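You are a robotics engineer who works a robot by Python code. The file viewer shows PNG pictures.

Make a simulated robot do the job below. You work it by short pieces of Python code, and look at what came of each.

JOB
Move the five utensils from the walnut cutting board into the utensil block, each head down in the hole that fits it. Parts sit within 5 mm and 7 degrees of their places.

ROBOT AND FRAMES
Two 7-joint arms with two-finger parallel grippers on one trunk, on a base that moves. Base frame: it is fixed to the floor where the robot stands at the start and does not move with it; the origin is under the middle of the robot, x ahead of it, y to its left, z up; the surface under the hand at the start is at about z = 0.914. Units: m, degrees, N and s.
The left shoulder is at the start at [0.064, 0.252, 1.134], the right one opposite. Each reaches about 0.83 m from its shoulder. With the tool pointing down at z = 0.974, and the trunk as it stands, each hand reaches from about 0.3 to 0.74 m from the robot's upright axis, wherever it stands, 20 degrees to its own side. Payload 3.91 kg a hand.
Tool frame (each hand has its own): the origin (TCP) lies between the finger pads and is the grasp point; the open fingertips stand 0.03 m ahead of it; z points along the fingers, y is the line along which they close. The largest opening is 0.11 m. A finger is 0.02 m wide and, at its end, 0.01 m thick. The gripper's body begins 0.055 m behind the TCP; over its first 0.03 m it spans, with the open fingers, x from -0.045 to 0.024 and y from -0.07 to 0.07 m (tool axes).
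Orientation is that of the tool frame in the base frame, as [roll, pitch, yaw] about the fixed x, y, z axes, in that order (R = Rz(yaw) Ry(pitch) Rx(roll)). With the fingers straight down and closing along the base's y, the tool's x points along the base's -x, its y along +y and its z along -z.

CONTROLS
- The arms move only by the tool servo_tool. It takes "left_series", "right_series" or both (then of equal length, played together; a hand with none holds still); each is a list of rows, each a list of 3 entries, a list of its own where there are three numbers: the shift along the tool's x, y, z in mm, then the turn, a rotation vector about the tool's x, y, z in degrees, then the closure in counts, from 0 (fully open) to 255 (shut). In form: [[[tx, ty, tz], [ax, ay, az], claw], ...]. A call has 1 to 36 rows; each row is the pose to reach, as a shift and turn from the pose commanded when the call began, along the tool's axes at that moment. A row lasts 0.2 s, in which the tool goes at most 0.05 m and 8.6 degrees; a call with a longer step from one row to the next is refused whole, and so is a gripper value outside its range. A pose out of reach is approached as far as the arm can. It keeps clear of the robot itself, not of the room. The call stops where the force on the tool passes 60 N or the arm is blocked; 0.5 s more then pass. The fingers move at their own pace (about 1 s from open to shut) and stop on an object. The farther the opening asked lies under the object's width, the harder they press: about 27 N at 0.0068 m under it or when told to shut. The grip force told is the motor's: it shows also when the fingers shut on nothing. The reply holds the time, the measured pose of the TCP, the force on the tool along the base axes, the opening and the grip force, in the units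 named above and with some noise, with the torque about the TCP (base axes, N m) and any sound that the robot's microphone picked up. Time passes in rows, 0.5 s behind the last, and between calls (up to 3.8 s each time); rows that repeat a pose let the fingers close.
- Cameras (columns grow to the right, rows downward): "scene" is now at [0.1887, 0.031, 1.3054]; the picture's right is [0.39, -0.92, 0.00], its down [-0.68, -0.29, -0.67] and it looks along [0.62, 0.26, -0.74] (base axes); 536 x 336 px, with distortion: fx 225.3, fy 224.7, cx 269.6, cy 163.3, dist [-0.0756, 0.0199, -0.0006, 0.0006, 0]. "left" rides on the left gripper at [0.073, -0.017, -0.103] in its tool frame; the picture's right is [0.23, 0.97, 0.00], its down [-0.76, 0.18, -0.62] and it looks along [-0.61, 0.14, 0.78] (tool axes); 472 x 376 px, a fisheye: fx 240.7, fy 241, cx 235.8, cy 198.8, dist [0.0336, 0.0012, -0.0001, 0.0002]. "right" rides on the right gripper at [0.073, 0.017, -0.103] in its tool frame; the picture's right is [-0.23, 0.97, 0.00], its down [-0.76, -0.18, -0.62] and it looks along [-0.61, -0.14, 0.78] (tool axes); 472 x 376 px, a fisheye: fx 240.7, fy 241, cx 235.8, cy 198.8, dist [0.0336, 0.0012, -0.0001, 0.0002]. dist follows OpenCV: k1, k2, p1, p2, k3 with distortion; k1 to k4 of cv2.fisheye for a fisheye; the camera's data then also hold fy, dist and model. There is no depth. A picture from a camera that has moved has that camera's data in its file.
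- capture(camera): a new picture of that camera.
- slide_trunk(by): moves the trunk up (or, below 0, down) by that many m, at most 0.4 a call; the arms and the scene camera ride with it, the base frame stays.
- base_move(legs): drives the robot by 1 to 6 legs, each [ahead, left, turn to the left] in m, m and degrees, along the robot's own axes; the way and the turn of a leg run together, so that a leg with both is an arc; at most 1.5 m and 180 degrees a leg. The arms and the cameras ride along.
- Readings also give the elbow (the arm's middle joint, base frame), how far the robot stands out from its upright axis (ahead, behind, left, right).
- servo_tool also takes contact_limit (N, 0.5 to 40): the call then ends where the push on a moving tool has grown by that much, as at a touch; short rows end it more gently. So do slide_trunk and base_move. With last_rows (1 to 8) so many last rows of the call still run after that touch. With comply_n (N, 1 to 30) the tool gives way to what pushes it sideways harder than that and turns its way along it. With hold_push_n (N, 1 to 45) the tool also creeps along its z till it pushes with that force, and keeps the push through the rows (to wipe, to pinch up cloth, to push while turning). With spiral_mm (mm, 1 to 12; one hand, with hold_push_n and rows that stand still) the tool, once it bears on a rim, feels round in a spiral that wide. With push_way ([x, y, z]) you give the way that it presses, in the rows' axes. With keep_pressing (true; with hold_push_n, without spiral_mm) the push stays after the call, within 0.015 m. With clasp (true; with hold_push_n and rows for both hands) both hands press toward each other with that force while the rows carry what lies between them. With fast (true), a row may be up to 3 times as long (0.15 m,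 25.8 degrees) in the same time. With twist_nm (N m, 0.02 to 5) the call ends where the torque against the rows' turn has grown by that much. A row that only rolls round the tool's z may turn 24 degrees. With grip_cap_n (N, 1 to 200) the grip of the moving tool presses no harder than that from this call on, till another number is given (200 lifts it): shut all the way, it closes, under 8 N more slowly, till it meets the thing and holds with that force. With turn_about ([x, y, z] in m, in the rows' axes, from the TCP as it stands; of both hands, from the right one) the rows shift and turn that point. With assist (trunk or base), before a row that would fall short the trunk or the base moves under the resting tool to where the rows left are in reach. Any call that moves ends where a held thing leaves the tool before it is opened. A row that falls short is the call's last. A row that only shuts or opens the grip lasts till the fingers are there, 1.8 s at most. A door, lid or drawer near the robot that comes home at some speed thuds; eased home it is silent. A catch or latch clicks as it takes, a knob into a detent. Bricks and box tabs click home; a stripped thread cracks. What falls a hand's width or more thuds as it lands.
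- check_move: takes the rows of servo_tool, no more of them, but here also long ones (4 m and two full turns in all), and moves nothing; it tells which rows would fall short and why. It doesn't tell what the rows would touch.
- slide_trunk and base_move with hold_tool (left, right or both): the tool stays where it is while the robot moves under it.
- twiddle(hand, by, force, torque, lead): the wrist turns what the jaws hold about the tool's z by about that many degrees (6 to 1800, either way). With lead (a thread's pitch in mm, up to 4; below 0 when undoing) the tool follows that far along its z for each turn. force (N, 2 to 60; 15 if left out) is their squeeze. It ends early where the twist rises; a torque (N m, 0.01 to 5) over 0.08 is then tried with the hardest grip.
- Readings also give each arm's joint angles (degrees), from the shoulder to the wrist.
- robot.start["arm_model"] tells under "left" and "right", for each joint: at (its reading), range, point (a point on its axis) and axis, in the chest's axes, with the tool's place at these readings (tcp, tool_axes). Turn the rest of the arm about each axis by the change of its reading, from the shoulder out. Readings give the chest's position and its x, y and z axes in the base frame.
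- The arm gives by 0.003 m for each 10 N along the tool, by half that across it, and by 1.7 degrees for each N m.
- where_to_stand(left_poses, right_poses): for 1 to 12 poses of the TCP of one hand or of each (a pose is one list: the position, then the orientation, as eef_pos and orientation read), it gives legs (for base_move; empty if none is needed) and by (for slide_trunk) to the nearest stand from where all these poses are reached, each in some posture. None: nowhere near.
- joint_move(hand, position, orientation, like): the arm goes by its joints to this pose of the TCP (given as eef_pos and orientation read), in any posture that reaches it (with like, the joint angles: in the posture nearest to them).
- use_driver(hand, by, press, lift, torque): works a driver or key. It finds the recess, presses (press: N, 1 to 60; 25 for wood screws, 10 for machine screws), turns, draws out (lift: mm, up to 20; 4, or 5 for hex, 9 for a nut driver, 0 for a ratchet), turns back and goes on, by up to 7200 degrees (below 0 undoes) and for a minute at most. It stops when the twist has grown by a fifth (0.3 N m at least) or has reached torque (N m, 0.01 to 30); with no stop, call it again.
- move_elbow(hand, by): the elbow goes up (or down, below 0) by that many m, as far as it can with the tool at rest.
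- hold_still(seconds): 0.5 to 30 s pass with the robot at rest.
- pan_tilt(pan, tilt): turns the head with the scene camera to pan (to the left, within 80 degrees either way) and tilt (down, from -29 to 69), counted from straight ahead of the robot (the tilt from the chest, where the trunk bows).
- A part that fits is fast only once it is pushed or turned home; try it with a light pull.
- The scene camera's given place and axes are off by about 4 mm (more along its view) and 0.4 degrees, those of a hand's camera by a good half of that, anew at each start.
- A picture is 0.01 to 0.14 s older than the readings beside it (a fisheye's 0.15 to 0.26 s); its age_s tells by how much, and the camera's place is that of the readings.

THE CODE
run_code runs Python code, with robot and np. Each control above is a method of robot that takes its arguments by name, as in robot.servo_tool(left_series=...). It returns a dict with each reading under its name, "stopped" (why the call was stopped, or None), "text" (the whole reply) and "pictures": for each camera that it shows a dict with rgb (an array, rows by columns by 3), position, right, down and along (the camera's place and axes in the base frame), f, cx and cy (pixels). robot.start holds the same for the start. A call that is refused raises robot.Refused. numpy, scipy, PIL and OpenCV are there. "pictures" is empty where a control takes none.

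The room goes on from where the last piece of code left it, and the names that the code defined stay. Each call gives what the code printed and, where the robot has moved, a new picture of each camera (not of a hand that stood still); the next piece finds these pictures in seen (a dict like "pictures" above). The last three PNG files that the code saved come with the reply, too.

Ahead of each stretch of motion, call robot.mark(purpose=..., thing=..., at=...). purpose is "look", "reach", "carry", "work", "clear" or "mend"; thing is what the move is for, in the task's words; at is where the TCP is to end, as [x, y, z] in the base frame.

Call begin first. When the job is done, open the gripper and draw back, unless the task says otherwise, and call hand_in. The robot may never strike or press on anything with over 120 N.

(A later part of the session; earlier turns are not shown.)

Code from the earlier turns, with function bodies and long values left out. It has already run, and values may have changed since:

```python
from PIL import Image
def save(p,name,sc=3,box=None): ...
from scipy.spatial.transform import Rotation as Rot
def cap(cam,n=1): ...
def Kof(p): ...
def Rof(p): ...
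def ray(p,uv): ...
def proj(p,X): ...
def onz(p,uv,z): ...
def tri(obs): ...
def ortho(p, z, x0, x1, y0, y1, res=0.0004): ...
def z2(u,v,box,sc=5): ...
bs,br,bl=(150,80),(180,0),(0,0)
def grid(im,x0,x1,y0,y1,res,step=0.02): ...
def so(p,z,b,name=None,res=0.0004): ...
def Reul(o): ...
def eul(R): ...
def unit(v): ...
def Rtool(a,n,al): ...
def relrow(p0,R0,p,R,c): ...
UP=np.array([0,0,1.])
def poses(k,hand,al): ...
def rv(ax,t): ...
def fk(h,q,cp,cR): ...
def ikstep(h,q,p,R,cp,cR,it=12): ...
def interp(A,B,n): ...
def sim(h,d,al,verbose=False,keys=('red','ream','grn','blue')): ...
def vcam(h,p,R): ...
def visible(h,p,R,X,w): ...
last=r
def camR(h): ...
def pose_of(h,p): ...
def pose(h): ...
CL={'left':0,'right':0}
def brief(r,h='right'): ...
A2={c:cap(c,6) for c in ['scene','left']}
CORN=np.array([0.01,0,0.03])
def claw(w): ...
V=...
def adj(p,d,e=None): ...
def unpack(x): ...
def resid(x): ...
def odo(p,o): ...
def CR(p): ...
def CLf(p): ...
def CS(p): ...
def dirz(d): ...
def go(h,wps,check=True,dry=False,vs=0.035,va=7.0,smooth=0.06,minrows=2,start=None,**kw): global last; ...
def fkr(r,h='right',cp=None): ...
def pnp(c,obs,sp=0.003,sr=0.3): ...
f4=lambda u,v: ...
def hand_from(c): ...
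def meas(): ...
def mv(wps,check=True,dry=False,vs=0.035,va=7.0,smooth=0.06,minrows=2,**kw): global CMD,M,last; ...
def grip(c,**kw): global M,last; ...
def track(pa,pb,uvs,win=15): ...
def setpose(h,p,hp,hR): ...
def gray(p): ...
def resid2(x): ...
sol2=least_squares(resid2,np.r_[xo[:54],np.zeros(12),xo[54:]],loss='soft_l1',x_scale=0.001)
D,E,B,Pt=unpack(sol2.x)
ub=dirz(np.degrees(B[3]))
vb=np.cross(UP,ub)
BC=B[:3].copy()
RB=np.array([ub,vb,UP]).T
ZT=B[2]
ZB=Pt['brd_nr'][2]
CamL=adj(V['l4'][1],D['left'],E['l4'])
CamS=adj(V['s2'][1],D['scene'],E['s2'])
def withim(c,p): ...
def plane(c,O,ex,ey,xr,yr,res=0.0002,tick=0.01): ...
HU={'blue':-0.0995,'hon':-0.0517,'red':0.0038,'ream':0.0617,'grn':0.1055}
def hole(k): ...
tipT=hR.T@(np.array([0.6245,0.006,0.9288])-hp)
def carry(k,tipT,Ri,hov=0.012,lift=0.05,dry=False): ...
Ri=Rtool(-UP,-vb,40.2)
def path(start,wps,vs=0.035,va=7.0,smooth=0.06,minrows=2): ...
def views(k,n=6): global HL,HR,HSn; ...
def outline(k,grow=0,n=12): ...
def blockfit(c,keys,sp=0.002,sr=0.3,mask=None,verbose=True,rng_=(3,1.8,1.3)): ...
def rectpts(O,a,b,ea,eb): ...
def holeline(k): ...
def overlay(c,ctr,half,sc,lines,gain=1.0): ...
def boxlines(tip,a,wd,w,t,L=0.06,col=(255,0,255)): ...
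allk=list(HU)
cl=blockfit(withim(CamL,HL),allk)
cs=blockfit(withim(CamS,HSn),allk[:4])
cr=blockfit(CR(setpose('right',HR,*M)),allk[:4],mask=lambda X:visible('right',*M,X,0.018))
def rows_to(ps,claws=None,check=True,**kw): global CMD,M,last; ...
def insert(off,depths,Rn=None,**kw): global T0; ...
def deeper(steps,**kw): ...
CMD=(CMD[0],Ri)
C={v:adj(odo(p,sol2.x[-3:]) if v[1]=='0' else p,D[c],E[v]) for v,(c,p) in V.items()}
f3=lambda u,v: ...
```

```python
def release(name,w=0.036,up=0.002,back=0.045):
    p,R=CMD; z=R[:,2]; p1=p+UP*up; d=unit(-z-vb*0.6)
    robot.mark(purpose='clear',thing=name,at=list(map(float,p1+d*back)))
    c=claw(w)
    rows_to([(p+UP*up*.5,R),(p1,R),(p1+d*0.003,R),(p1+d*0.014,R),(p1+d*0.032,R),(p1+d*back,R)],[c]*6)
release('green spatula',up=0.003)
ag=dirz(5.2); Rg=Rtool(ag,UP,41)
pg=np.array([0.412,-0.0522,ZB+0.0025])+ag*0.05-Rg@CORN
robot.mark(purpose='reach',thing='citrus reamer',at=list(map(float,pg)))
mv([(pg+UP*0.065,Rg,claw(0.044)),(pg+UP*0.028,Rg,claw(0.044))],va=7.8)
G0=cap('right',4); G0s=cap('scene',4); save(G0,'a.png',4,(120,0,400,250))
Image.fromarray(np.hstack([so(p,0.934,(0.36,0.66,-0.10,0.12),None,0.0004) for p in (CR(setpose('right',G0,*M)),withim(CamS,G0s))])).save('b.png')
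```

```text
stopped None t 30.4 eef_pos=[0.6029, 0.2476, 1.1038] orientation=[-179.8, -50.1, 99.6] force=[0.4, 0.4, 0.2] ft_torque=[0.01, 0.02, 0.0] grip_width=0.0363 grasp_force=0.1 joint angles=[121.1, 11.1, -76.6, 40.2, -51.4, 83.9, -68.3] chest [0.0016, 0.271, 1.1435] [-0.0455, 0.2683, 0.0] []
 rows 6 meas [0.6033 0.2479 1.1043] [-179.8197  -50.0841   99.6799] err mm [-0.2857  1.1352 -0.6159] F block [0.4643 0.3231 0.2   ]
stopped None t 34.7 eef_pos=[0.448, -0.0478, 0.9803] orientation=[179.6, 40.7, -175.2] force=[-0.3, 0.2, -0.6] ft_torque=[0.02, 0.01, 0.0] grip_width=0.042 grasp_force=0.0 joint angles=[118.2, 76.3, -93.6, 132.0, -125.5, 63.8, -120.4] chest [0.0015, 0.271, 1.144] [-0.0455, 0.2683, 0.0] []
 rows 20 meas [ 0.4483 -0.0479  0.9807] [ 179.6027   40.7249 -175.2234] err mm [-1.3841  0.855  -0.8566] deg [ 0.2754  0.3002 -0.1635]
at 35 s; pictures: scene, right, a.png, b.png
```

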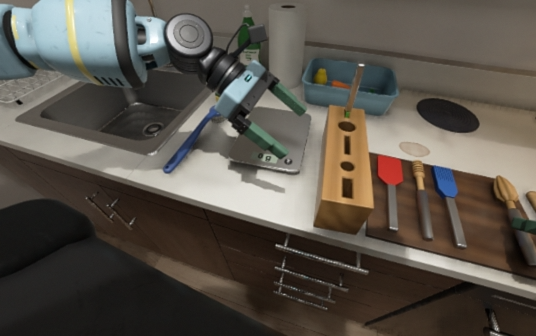

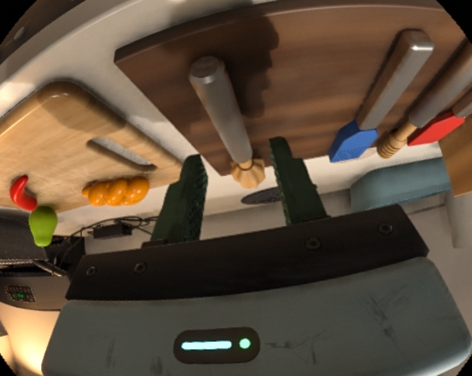

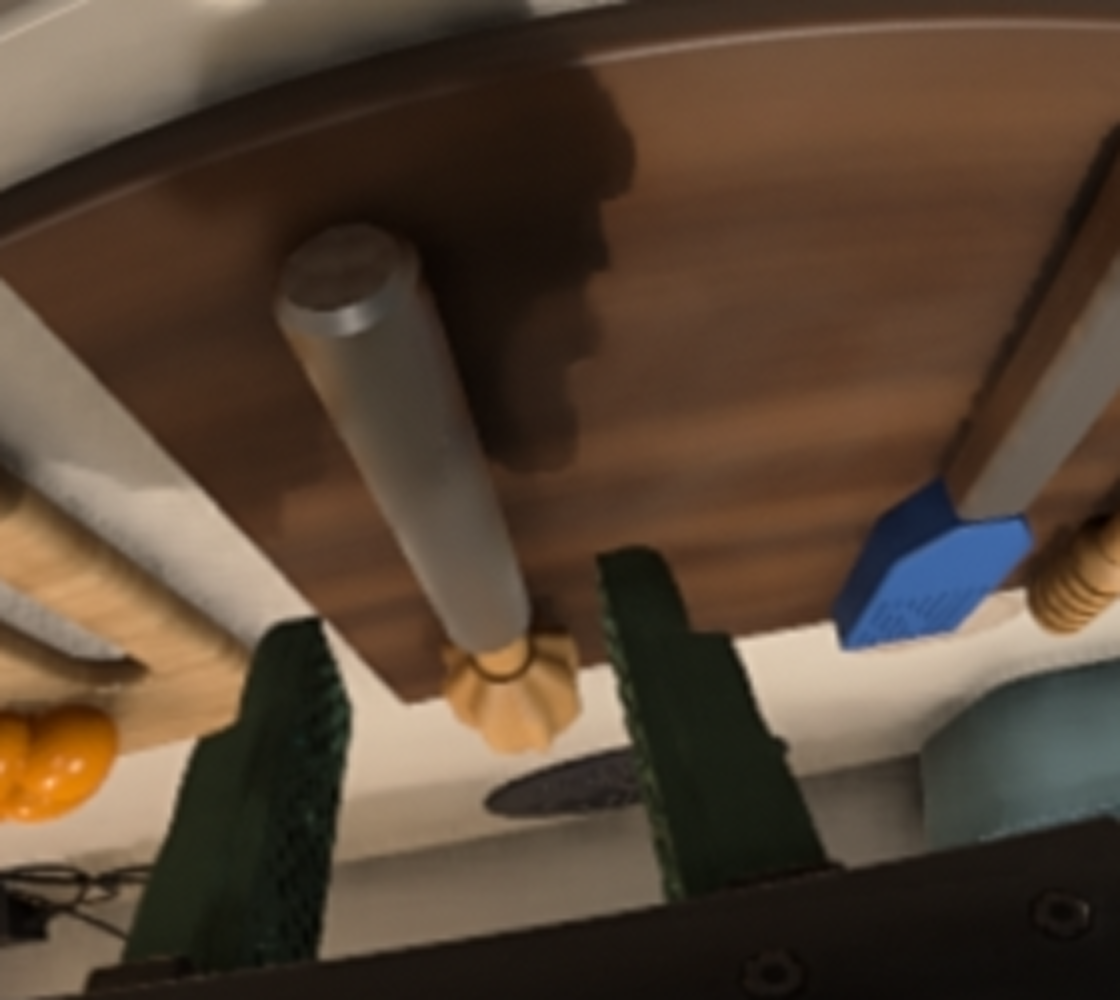

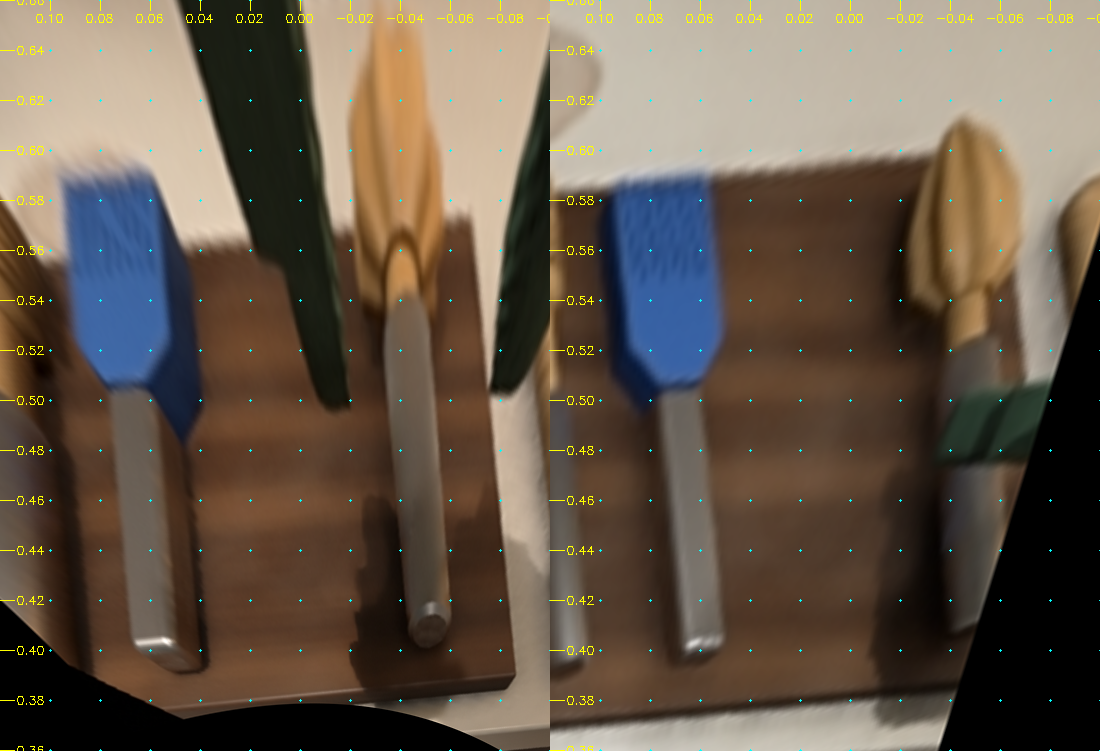

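```python
def fuse(w=0.6):
    global CMD
    CMD=(CMD[0]*(1-w)+M[0]*w,Rot.from_matrix([CMD[1],M[1]]).mean([1-w,w]).as_matrix())
fuse(0.7)
print(onz(CR(setpose('right',G0,*M)),f4(344,272),0.9303))
mv([(pg,Rg,claw(0.044))],vs=0.008,contact_limit=5)
G1=cap('right',3); M1=M; save(G1,'a.png',4,(120,0,400,250))
```

```text
[[ 0.4124 -0.0517  0.9303]]
stopped None t 36.6 eef_pos=[0.4494, -0.0487, 0.9534] orientation=[-179.7, 40.9, -174.8] force=[0.2, 0.6, 0.0] ft_torque=[-0.02, 0.0, 0.0] grip_width=0.042 grasp_force=0.1 joint angles=[117.2, 75.8, -98.1, 131.5, -131.0, 61.0, -117.7] chest [0.0015, 0.271, 1.1438] [-0.0455, 0.2683, 0.0] []
 rows 7 meas [ 0.4497 -0.0486  0.9534] [-179.7941   40.9128 -174.8676] err mm [ 0.0231  0.2111 -0.1275] deg [-0.1627  0.0728 -0.2026]
at 37 s; pictures: scene, right, a.png
```

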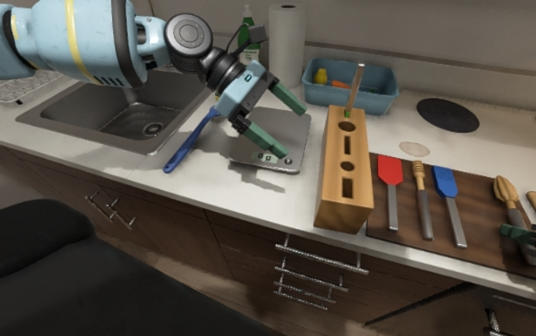

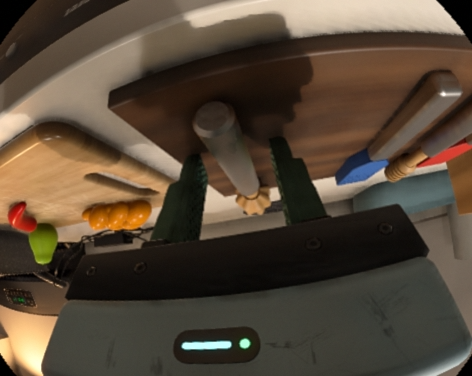

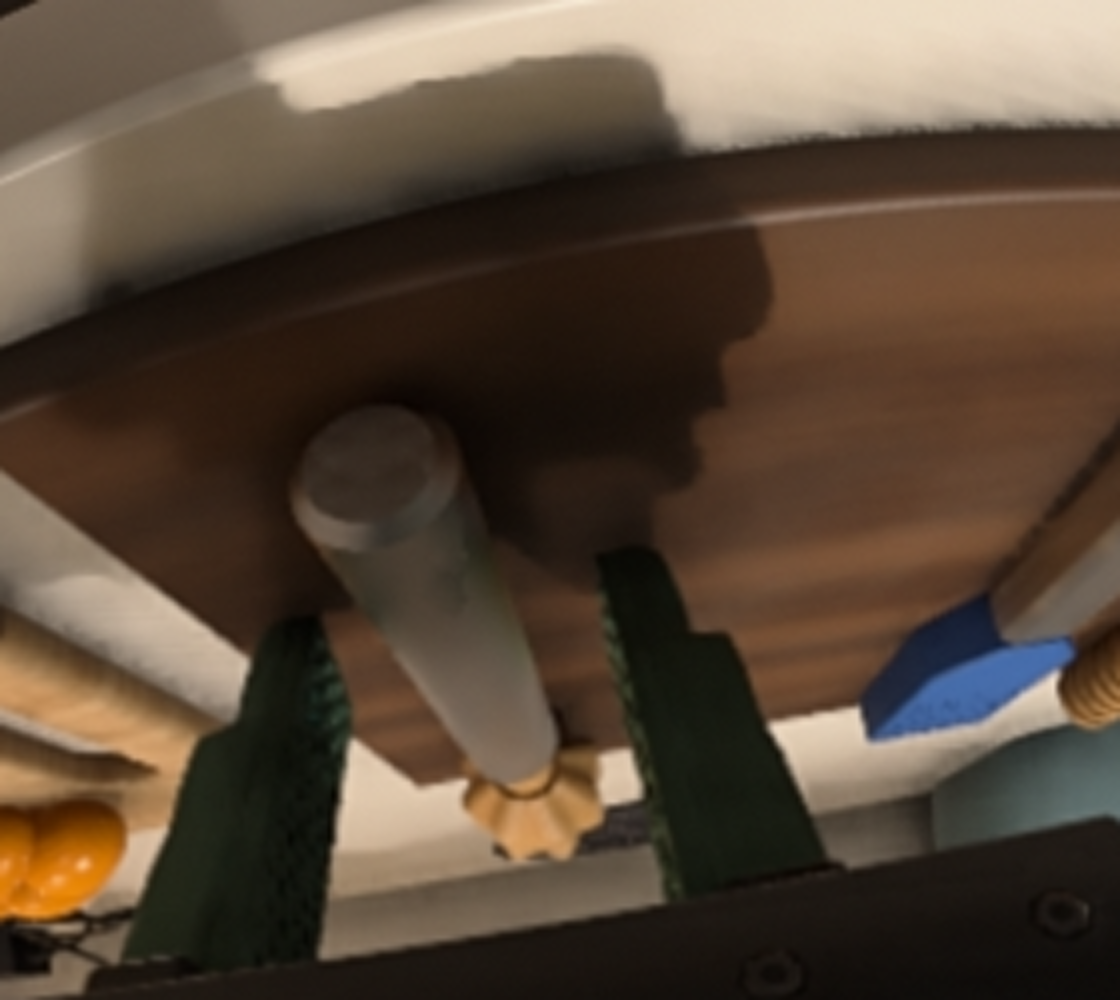

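```python
grip(255); fuse(0.5); G2=cap('right',3)
hp,hR=CMD
tipT=hR.T@(np.array([0.599,-0.0352,0.9422])-hp); tipT[1]=0.0003; print(tipT)
OFF=RB@np.array([-0.0012,0.0026,0])
done=['grn']
def gpts(w):
    L=[[x,s*(w/2+y),z] for s in(-1,1) for z in np.linspace(-0.055,0.03,10) for x in ((-0.01,0.01) if z>0 else (-0.015,0.015)) for y in ((0,0.011) if z>0 else (0,0.016))]
    L+=[[x,y,z] for x in np.linspace(-0.045,0.024,6) for y in np.linspace(-0.054,0.054,7) for z in(-0.055,-0.075,-0.1)]+[[0.095,0.017+y,-0.103] for y in(-0.02,0.02)]
    return np.array(L)
def clear(w,held=None,skip=()):
    m={}
    for p,R,c in path((*CMD,CL['right']),w,0.01,2.5):
        Q=gpts(max(0.017,0.11*(1-c/255)))
        if held is not None: Q=np.vstack([Q,held])
        Q=(Q@R.T+p-BC)@RB
        for k in done:
            d=np.linalg.norm(np.maximum(np.c_[abs(Q[:,0]-HU[k])-0.011,abs(Q[:,1])-0.011,Q[:,2]-0.113],0),axis=1).min(); m[k]=min(m.get(k,9),d)
        d=np.linalg.norm(np.maximum(np.c_[abs(Q[:,0])-0.132,abs(Q[:,1])-0.0395,Q[:,2]],0),axis=1).min(); m['block']=min(m.get('block',9),d)
        m['z']=min(m.get('z',9),Q[:,2].min()+ZT-ZB)
    print('clearance mm',{k:round(v*1000,1) for k,v in m.items()}); return m
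def heldpts(al,hw,ht):
    a=np.array([-np.cos(np.radians(al)),0,np.sin(np.radians(al))]); y=np.array([0,1.,0]); n=np.cross(a,y)
    return np.array([tipT-a*s+y*sy*(hw if s<0.08 else 0.009)+n*sn*(ht if s<0.08 else 0.007) for s in np.linspace(0,0.186,14) for sy in(-1,1) for sn in(-1,1)])
def carry(k,tipT,Ri,hov=0.012,lift=0.05):
    p0,R0=CMD; t0=p0+R0@tipT; t1=hole(k)+OFF+UP*hov
    w=[(p0+UP*lift,R0,255)]
    A=(p0+UP*lift,R0); Bq=(t1+UP*0.018-Ri@tipT,Ri)
    for s,(p,R) in zip((0.25,0.5,0.75,1),interp(A,Bq,4)):
        zt=(t0[2]+lift)+(t1[2]+0.018-t0[2]-lift)*min(1,s/0.6)
        p=p.copy(); p[2]=zt-(R@tipT)[2]; w.append((p,R,255))
    w.append((t1-Ri@tipT,Ri,255)); return w
Ri=Rtool(-UP,-vb,37.4); w=carry('ream',tipT,Ri,hov=0.006)
m=clear(w,heldpts(37.4,0.017,0.017))
assert m['grn']>0.01 and 0.012<last['right_grip_width']<0.02
robot.mark(purpose='carry',thing='citrus reamer',at=list(map(float,w[-1][0]-UP*0.08)))
mv(w,va=7.5)
views('ream')
```

```text
stopped None t 37.4 eef_pos=[0.4494, -0.0488, 0.9534] orientation=[-179.9, 41.2, -174.9] force=[-0.7, -0.4, -0.1] ft_torque=[0.0, 0.0, 0.01] grip_width=0.0166 grasp_force=26.6 joint angles=[117.0, 75.9, -98.1, 131.6, -131.4, 60.7, -117.4] chest [0.0015, 0.271, 1.1438] [-0.0455, 0.2683, 0.0] []
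[-0.1056  0.0003  0.107 ]
clearance mm {'grn': np.float64(17.3), 'block': np.float64(6.0), 'z': np.float64(2.2)}
stopped None t 41.8 eef_pos=[0.55, 0.2833, 1.1602] orientation=[-180.0, -52.6, 100.5] force=[-0.2, 0.6, -1.0] ft_torque=[-0.01, 0.01, -0.01] grip_width=0.0166 grasp_force=26.8 joint angles=[125.1, 16.2, -77.0, 58.7, -47.9, 76.4, -55.7] chest [0.0005, 0.2714, 1.1436] [-0.0455, 0.2683, 0.0] []
 rows 21 meas [0.5497 0.284  1.1608] [179.9791 -52.6295 100.455 ] err mm [-1.3764  0.8897 -0.2861] deg [ 0.0313 -0.0072  0.271 ]
crop origin 89 5 scale 8
crop origin 327 89 scale 16
at 42 s; pictures: scene, right, a.png, b.png, c.png
```

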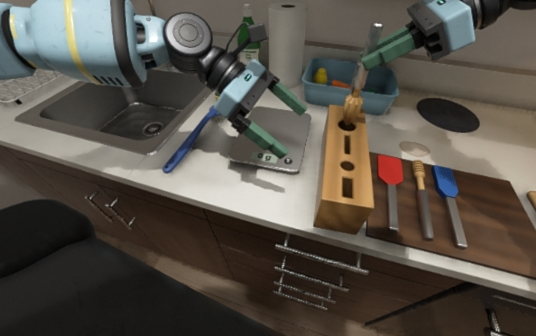

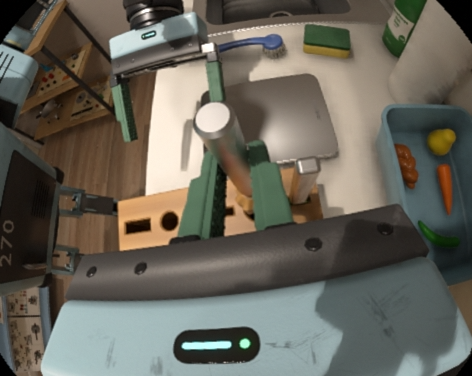

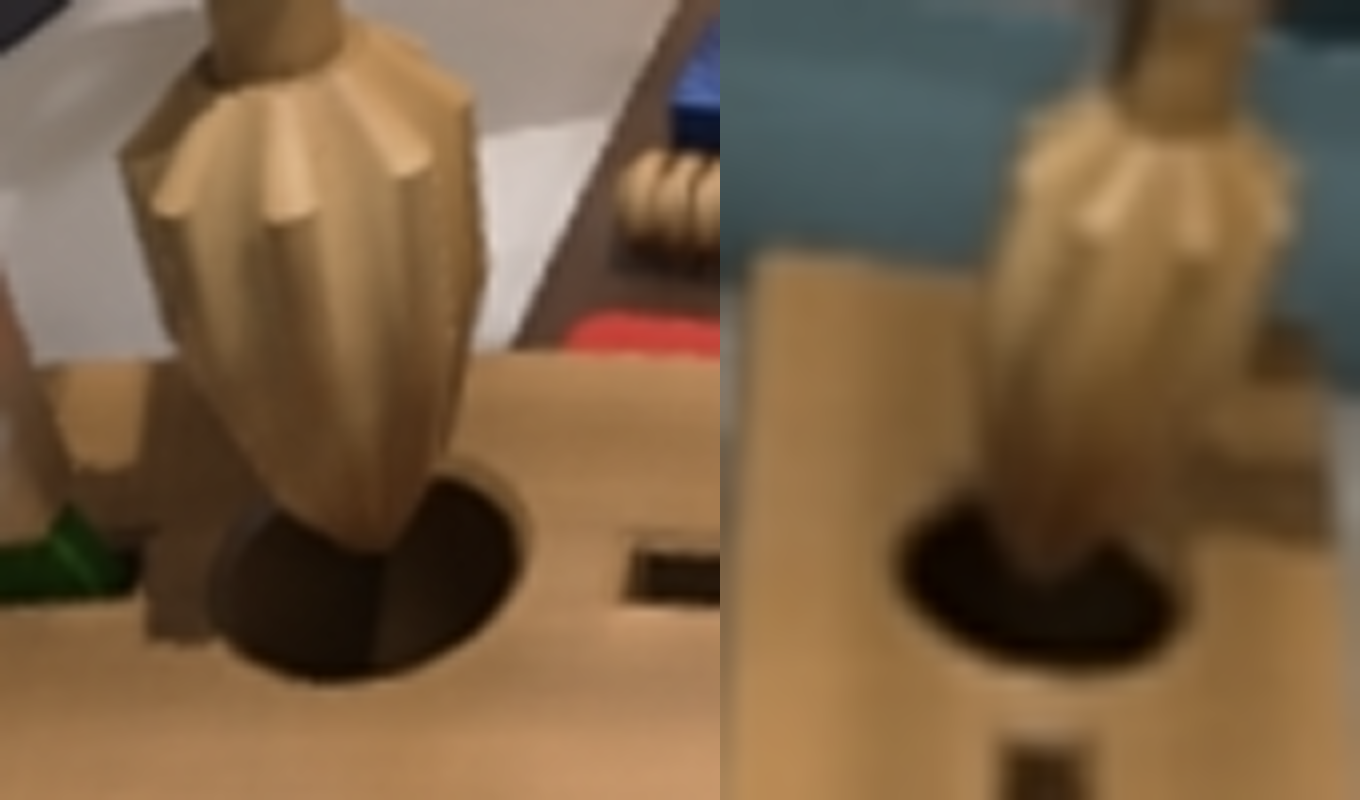

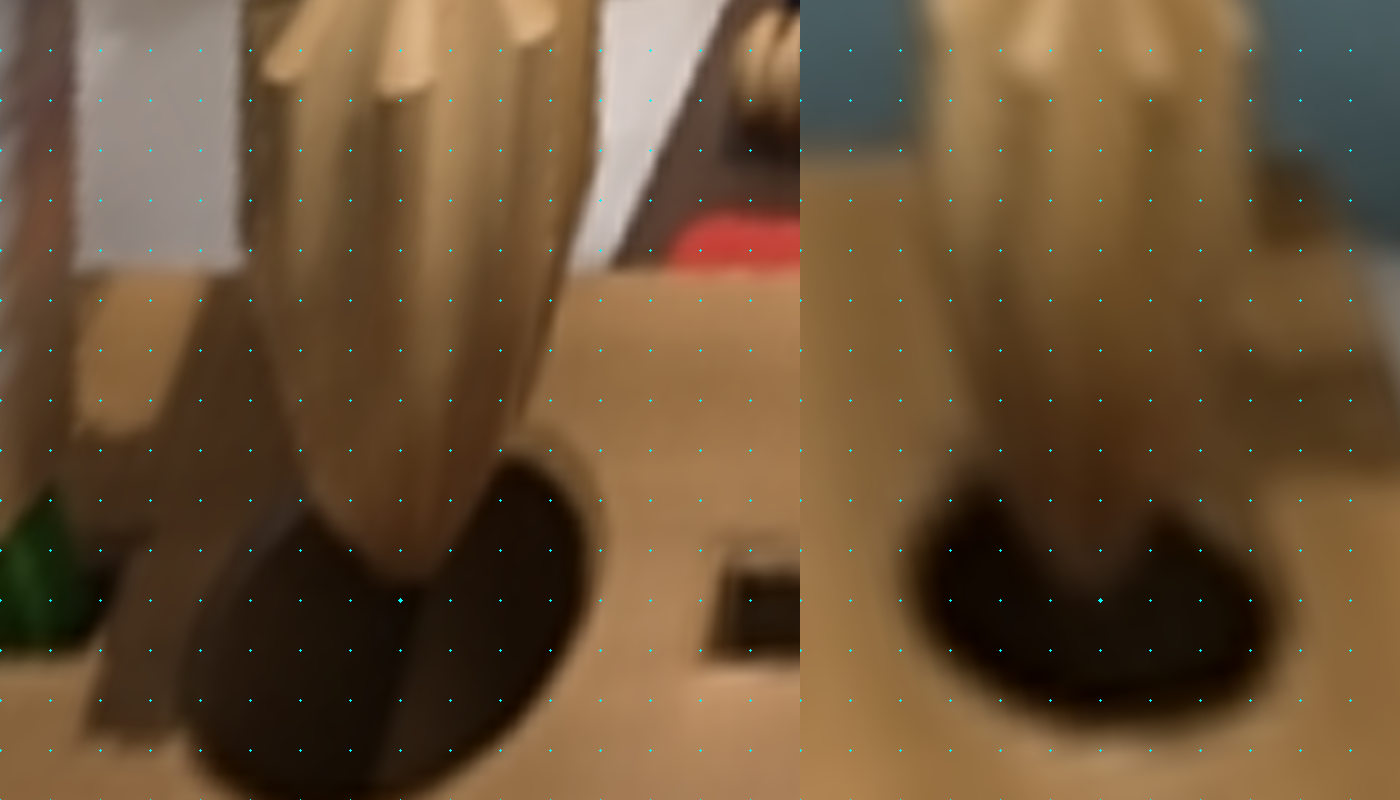

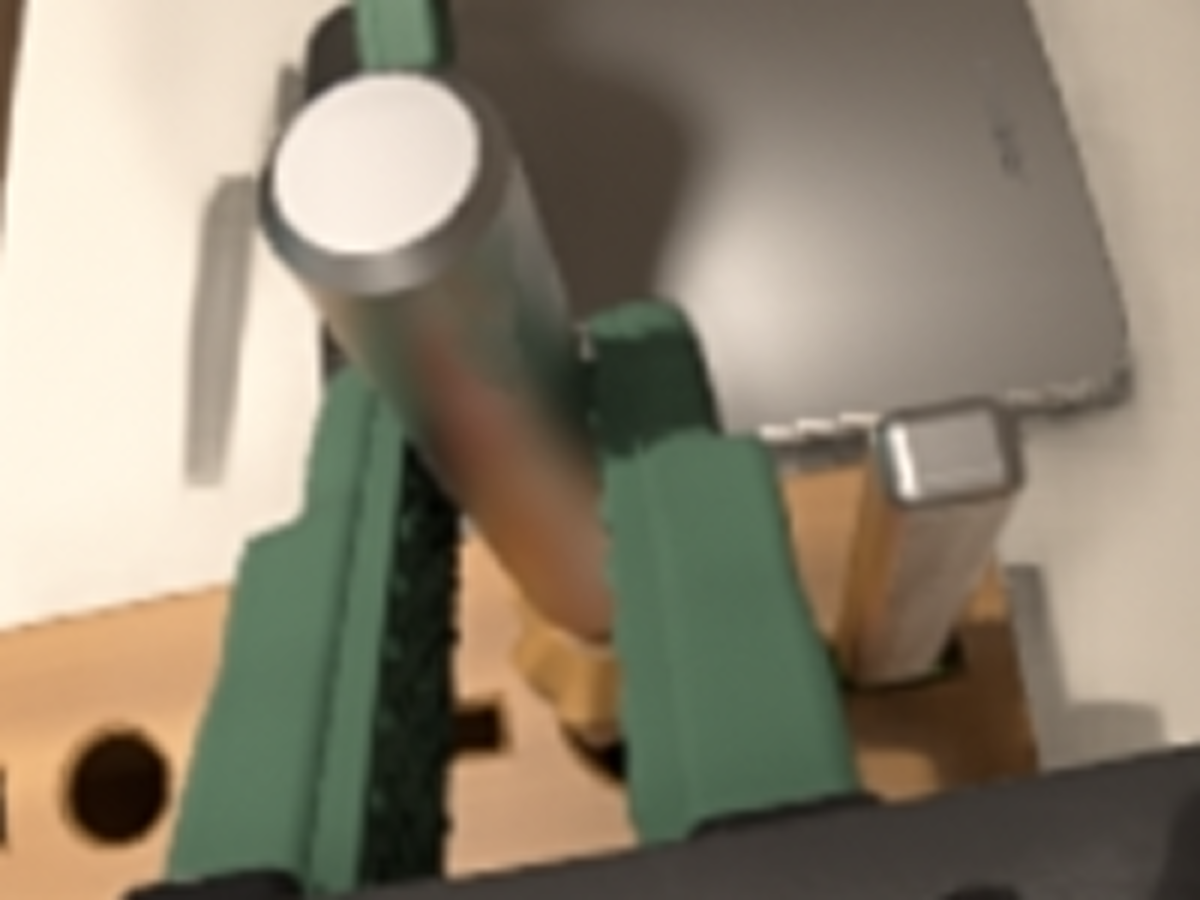

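```python
def circ(O,r,col=(255,0,255)):
    t=np.linspace(0,2*np.pi,37); return (O+r*np.outer(np.cos(t),ub)+r*np.outer(np.sin(t),vb),col)
def fits(k):
    global cl,cs,cr
    ks=[q for q in allk if q not in done]
    cl=blockfit(withim(CamL,HL),ks,sp=0.0007,sr=0.1); cs=blockfit(withim(CamS,HSn),ks,sp=0.0007,sr=0.1)
    try:
        cr=blockfit(CR(setpose('right',HR,*M)),[q for q in ks if q!=k],mask=lambda X:visible('right',*M,X,0.018))
        hp,hR=hand_from(cr); print('tip by right cam',RB.T@(hp+hR@tipT-hole(k))*1000)
    except Exception as ex: cr=CR(setpose('right',HR,*M)); print('no right fit')
    print('by readings',RB.T@(M[0]+M[1]@tipT-hole(k))*1000)
    h=hole(k); a=RB.T@(h-cl['position']); b=RB.T@(h-cs['position']); print('sL=-u%+.2fv  sS=-v%+.2fu'%(a[0]/a[1],b[1]/b[0]),a,b)
    Image.fromarray(np.hstack([plane(cl,h,-ub,UP,(-0.04,0.04),(-0.02,0.09),0.0001,0.005),plane(cs,h,-vb,UP,(-0.03,0.03),(-0.02,0.09),0.0001,0.005)])).save('b.png')
def solve_off(k,sL,sS):
    h=hole(k); a=RB.T@(h-cl['position']); b=RB.T@(h-cs['position']); return np.linalg.solve([[-1,a[0]/a[1]],[b[1]/b[0],-1]],[sL,sS])
fits('ream')
tip=hole('ream')+RB@np.array([-0.0025,0.0012,0.005])
Ls=[(holeline(k),(0,255,255)) for k in allk]+[circ(tip,0.003),circ(tip+UP*0.056,0.0168),circ(tip+UP*0.066,0.006)]
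Image.fromarray(np.hstack([overlay(cl,tip+UP*0.03,(32,50),9,Ls,1.2),overlay(cs,tip+UP*0.03,(16,30),15,Ls,1.2),overlay(cr,tip,(16,30),15,Ls)])).save('a.png')
```

```text
blockfit mm [ 0.2428  0.1952 -0.4288] deg [-0.1556  0.0516  0.0793] n 194 rms 0.22
blockfit mm [ 1.6694  0.0336 -0.4416] deg [-0.0314  0.1588 -0.0575] n 204 rms 0.31
blockfit mm [ 1.4949 -2.4403 -0.4954] deg [-0.1433 -0.1274  0.3063] n 61 rms 0.22
tip by right cam [-1.2569  0.2818  5.0407]
by readings [-2.4639  3.7966  5.7247]
sL=-u-0.41v  sS=-v-0.19u [ 0.0675 -0.1631 -0.17  ] [ 0.3937 -0.0742 -0.2909]
at 42 s; pictures: b.png, a.png
```

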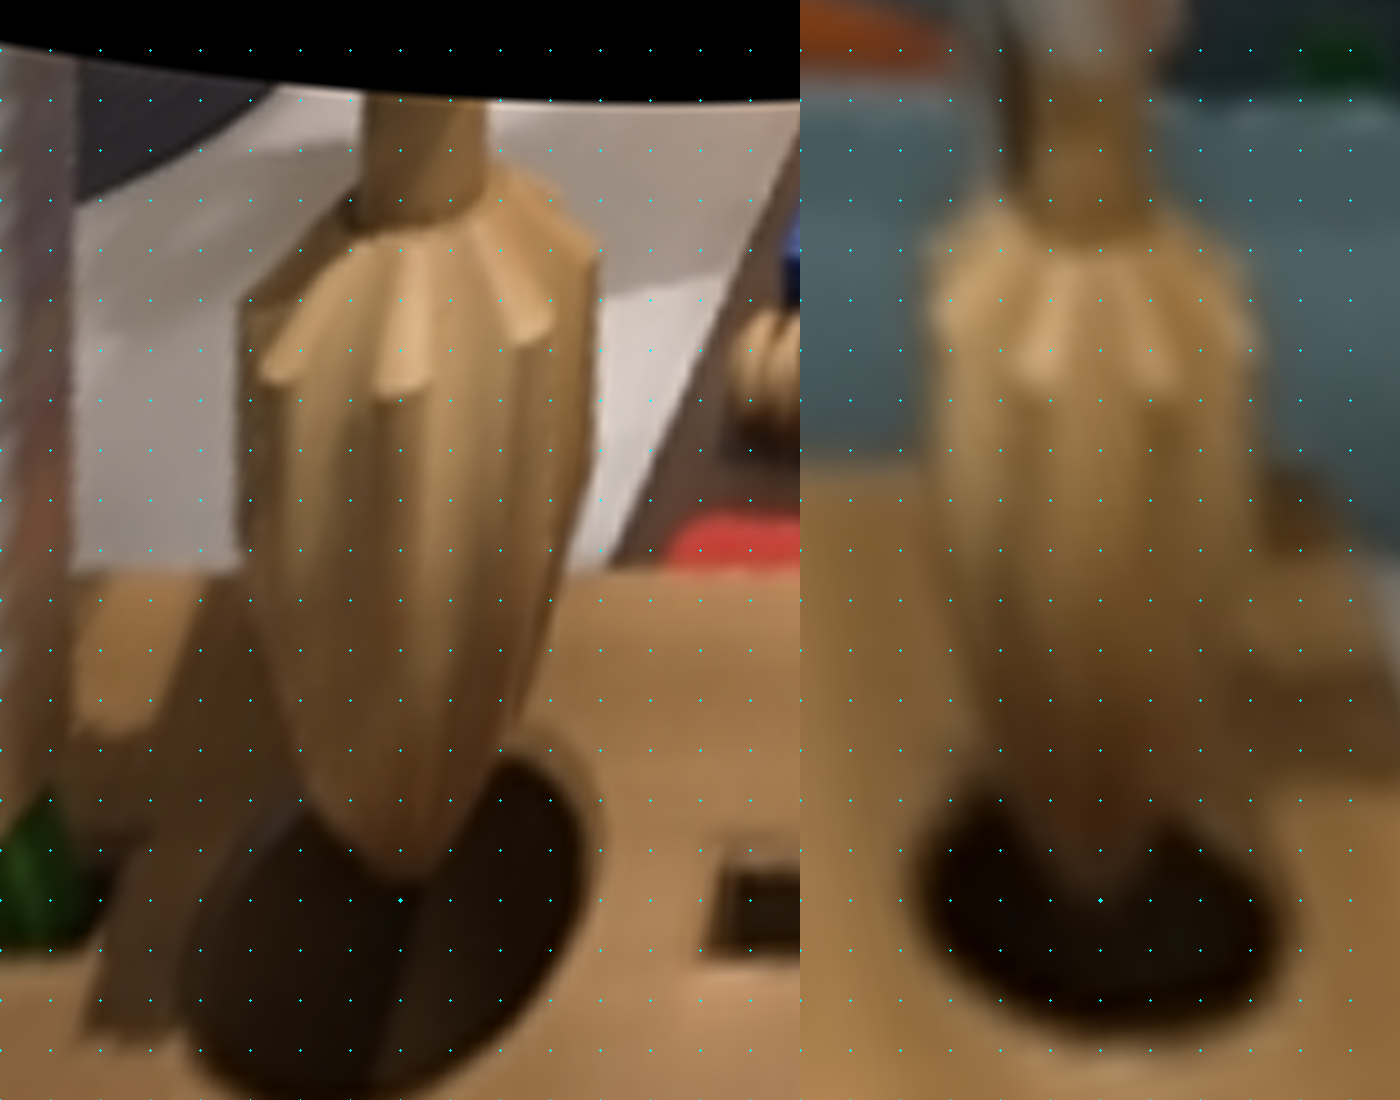

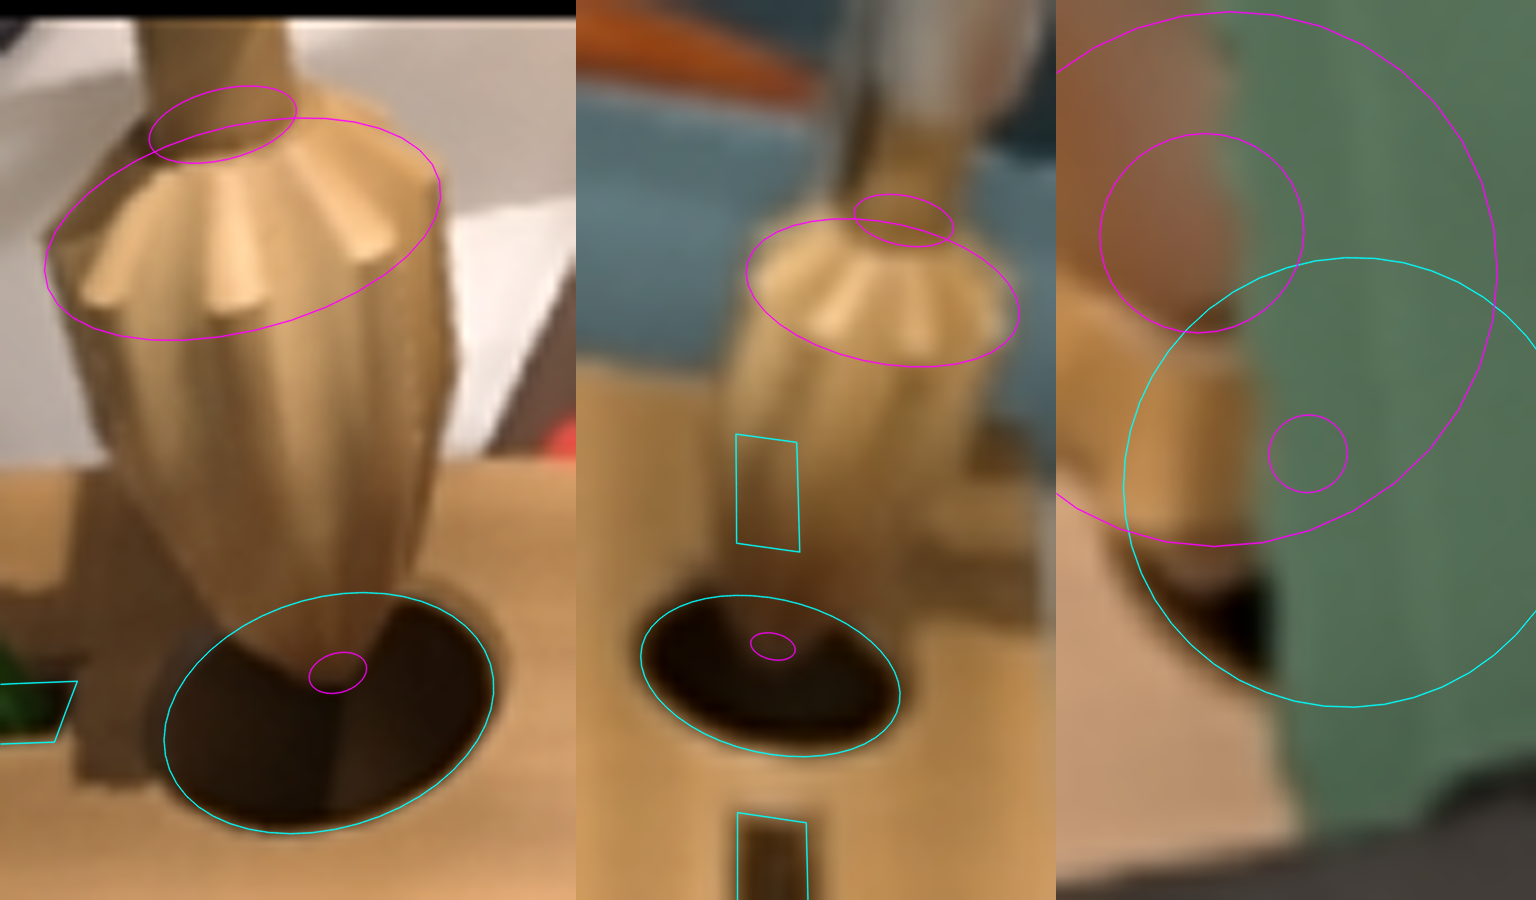

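```python
insert((-2.0,0.9,5.5),[1]+list(range(-4,-66,-5))+list(np.arange(-67,-83,-2.0)),contact_limit=5)
views('ream',3)
```

```text
stopped stopped in row 21 (right hand): the force on the tool changed by as much as was asked; the commanded pose now lies on the row's line, as far along as the tool got t 46.6 eef_pos=[0.5512, 0.2832, 1.0823] orientation=[179.9, -52.5, 100.7] force=[-0.1, -0.7, 0.0] ft_torque=[0.02, -0.01, -0.02] grip_width=0.0166 grasp_force=27.5 joint angles=[117.4, 18.6, -78.2, 63.8, -51.2, 70.9, -59.1] chest [0.0003, 0.2712, 1.1436] [-0.0455, 0.2683, 0.0] []
 rows 22 meas [0.5515 0.2829 1.0827] [179.7973 -52.5256 100.6646] err mm [-1.6376  0.2769  8.1361] F block [-0.222  -0.6714  0.    ]
tip [ -1.364    0.3721 -72.8899]
crop origin 89 5 scale 8
crop origin 327 89 scale 16
at 47 s; pictures: scene, right, a.png, b.png, c.png
```

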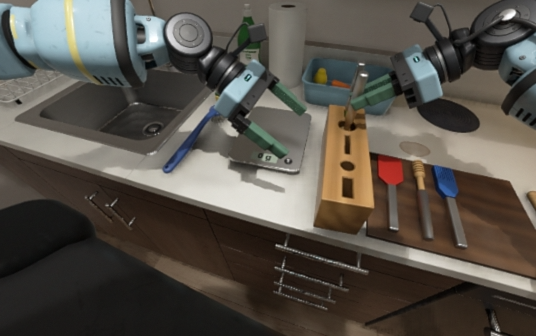

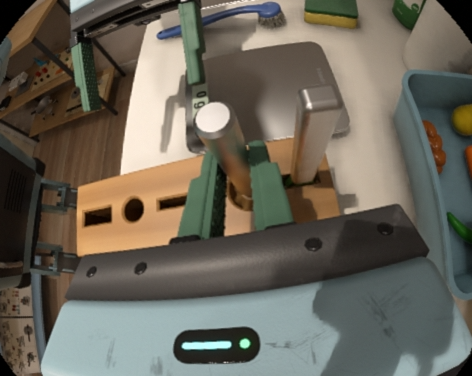

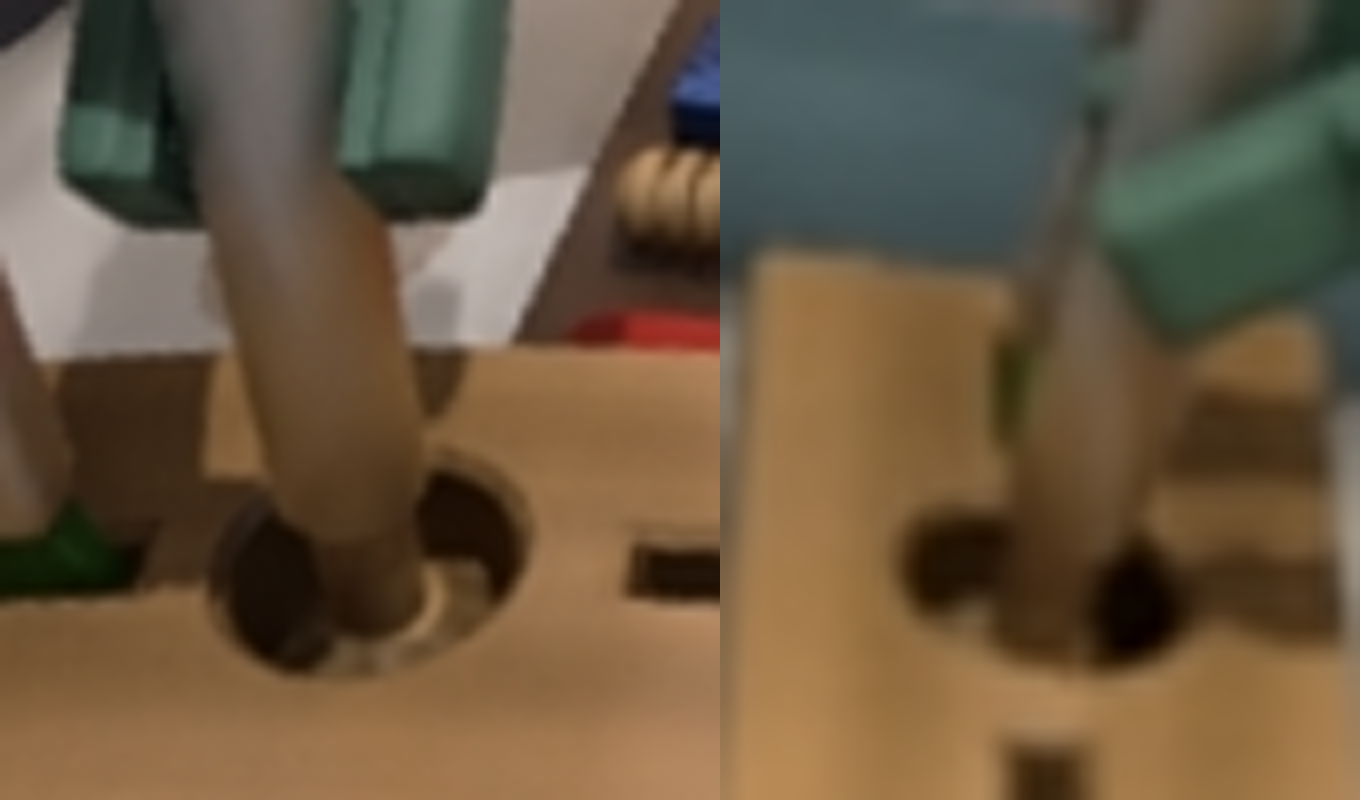

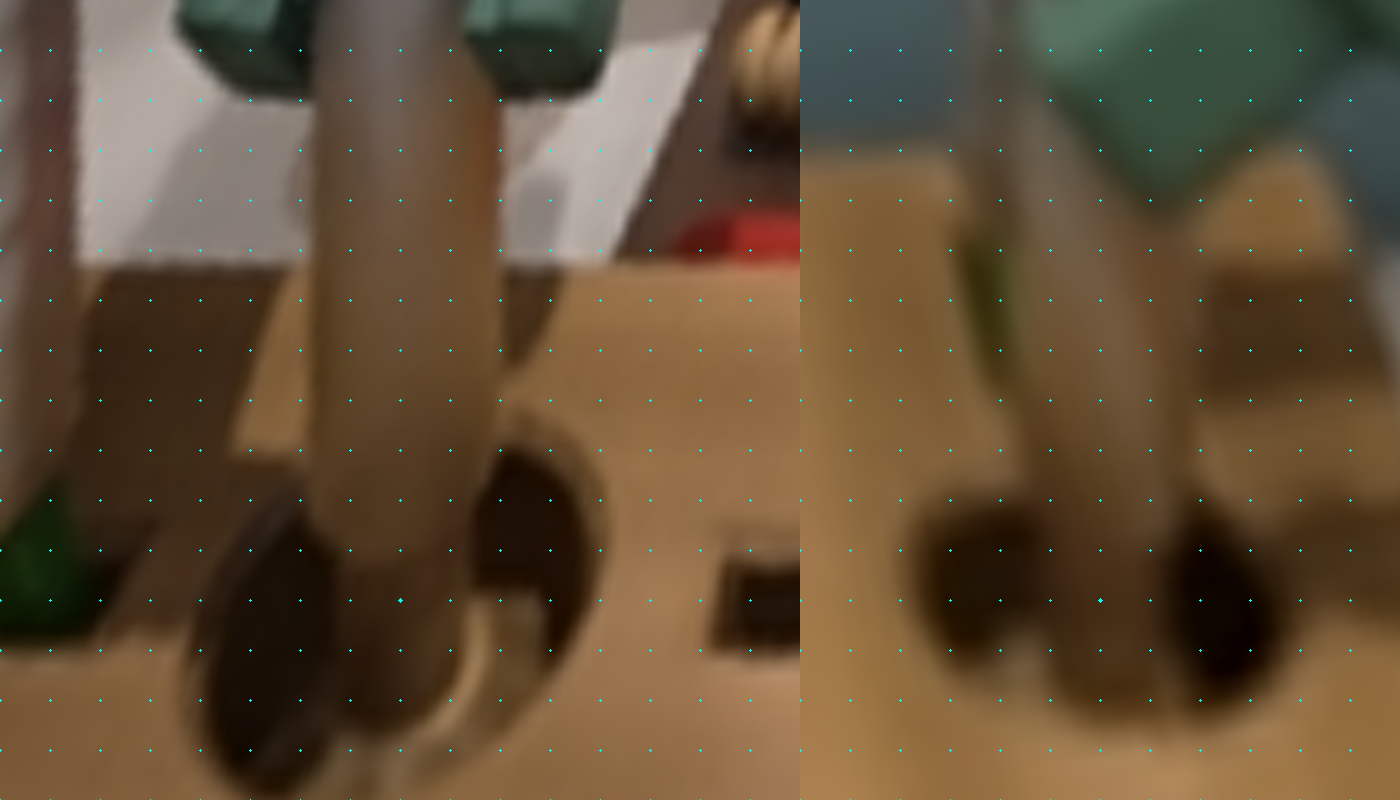

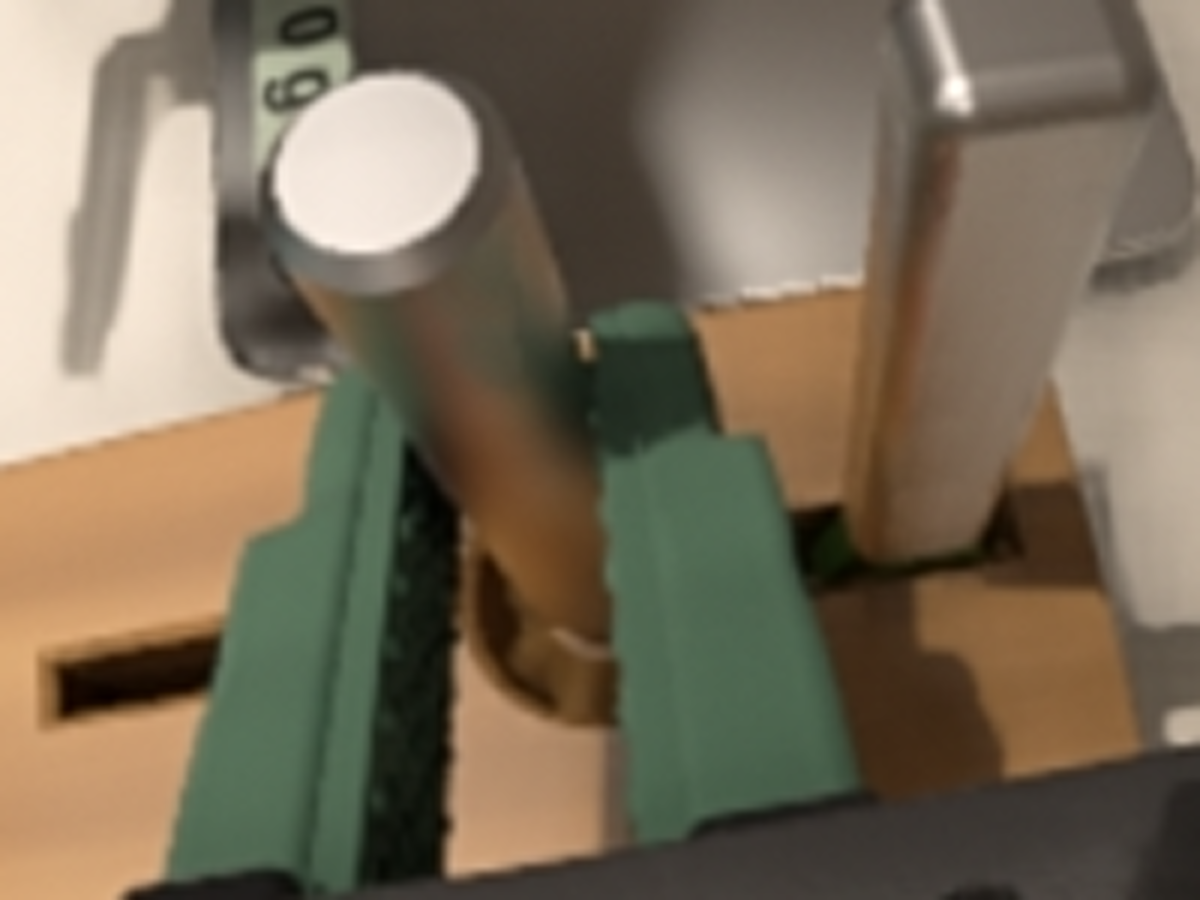

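```python
ag=dirz(5.3)
for al in (40,45):
  for s in (0.02,0.03,0.045):
    Rg=Rtool(ag,UP,al); pg=np.array([0.3918,0.1719,ZB+0.002])+ag*s-Rg@CORN; o=[]
    for hw in (0.054,0.07):
        Q=np.array([[x,y,z] for x in np.linspace(-0.045,0.024,30) for y in np.linspace(0.03,hw,10) for z in np.linspace(-0.055,-0.11,8)])
        Q=(Q@Rg.T+pg-BC)@RB; o.append(np.linalg.norm(np.maximum(np.c_[abs(Q[:,0])-0.132,abs(Q[:,1])-0.0395,Q[:,2]],0),axis=1).min().round(4))
    print(al,s,o,robot.check_move(right_series=[relrow(*CMD,CMD[0]-vb*0.06,CMD[1],170),relrow(*CMD,pg+UP*0.07,Rg,170),relrow(*CMD,pg,Rg,170)])['text'][:160])
```

```text
40 0.02 [np.float64(0.0047), np.float64(0.0)] every row is in reach
40 0.03 [np.float64(0.0046), np.float64(0.0)] every row is in reach
40 0.045 [np.float64(0.0046), np.float64(0.0)] every row is in reach
45 0.02 [np.float64(0.0046), np.float64(0.0)] every row is in reach
45 0.03 [np.float64(0.0046), np.float64(0.0)] every row is in reach
45 0.045 [np.float64(0.0046), np.float64(0.0)] every row is in reach
at 47 s; pictures: scene
```

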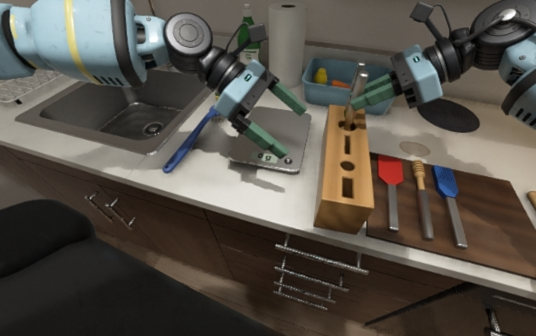

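```python
release('citrus reamer',w=0.031,up=0.0)
done=['grn','ream']; fuse(0.5)
ag=dirz(5.3); Rg=Rtool(ag,UP,40); pg=np.array([0.3918,0.1719,ZB+0.0022])+ag*0.045-Rg@CORN
yl=np.cross(UP,ag)
w=[(pg+UP*0.08-yl*0.025,Rg,claw(0.042)),(pg+UP*0.036-yl*0.004,Rg,claw(0.042))]
m=clear(w); assert min(m.values())>0.008
robot.mark(purpose='reach',thing='red spatula',at=list(map(float,pg)))
mv(w,va=7.8)
G0=cap('right',4); G0s=cap('scene',4); G0l=cap('left',4); save(G0,'a.png',3); save(G0l,'b.png',3,(0,0,472,200)); save(G0s,'c.png',4,(280,40,536,280))
```

```text
stopped None t 48.5 eef_pos=[0.5605, 0.2419, 1.1002] orientation=[179.6, -52.6, 100.7] force=[-0.2, 0.0, -0.3] ft_torque=[-0.02, 0.0, 0.0] grip_width=0.0314 grasp_force=0.0 joint angles=[118.6, 22.0, -76.6, 62.5, -50.0, 75.7, -60.9] chest [0.0004, 0.2712, 1.1437] [-0.0455, 0.2683, 0.0] []
 rows 6 meas [0.5596 0.2418 1.1011] [179.7172 -52.5636 100.6265] err mm [ 0.6838 -0.4792  0.34  ] F block [-0.1969  0.0353 -0.3   ]
clearance mm {'grn': np.float64(21.2), 'ream': np.float64(19.8), 'block': np.float64(13.1), 'z': np.float64(38.2)}
stopped None t 52.9 eef_pos=[0.4249, 0.1729, 0.9898] orientation=[179.9, 39.8, -174.9] force=[1.0, -0.5, 0.2] ft_torque=[0.0, 0.01, -0.01] grip_width=0.0406 grasp_force=0.1 joint angles=[130.9, 34.0, -103.7, 131.7, -125.7, 81.3, -81.7] chest [0.0007, 0.2712, 1.1412] [-0.0455, 0.2683, 0.0] []
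 rows 20 meas [0.4246 0.1722 0.9887] [ 179.8681   39.8028 -174.9081] err mm [-0.8059  1.2216 -0.7552] deg [ 0.0829  0.2056 -0.1235]
at 53 s; pictures: scene, right, a.png, b.png, c.png
```

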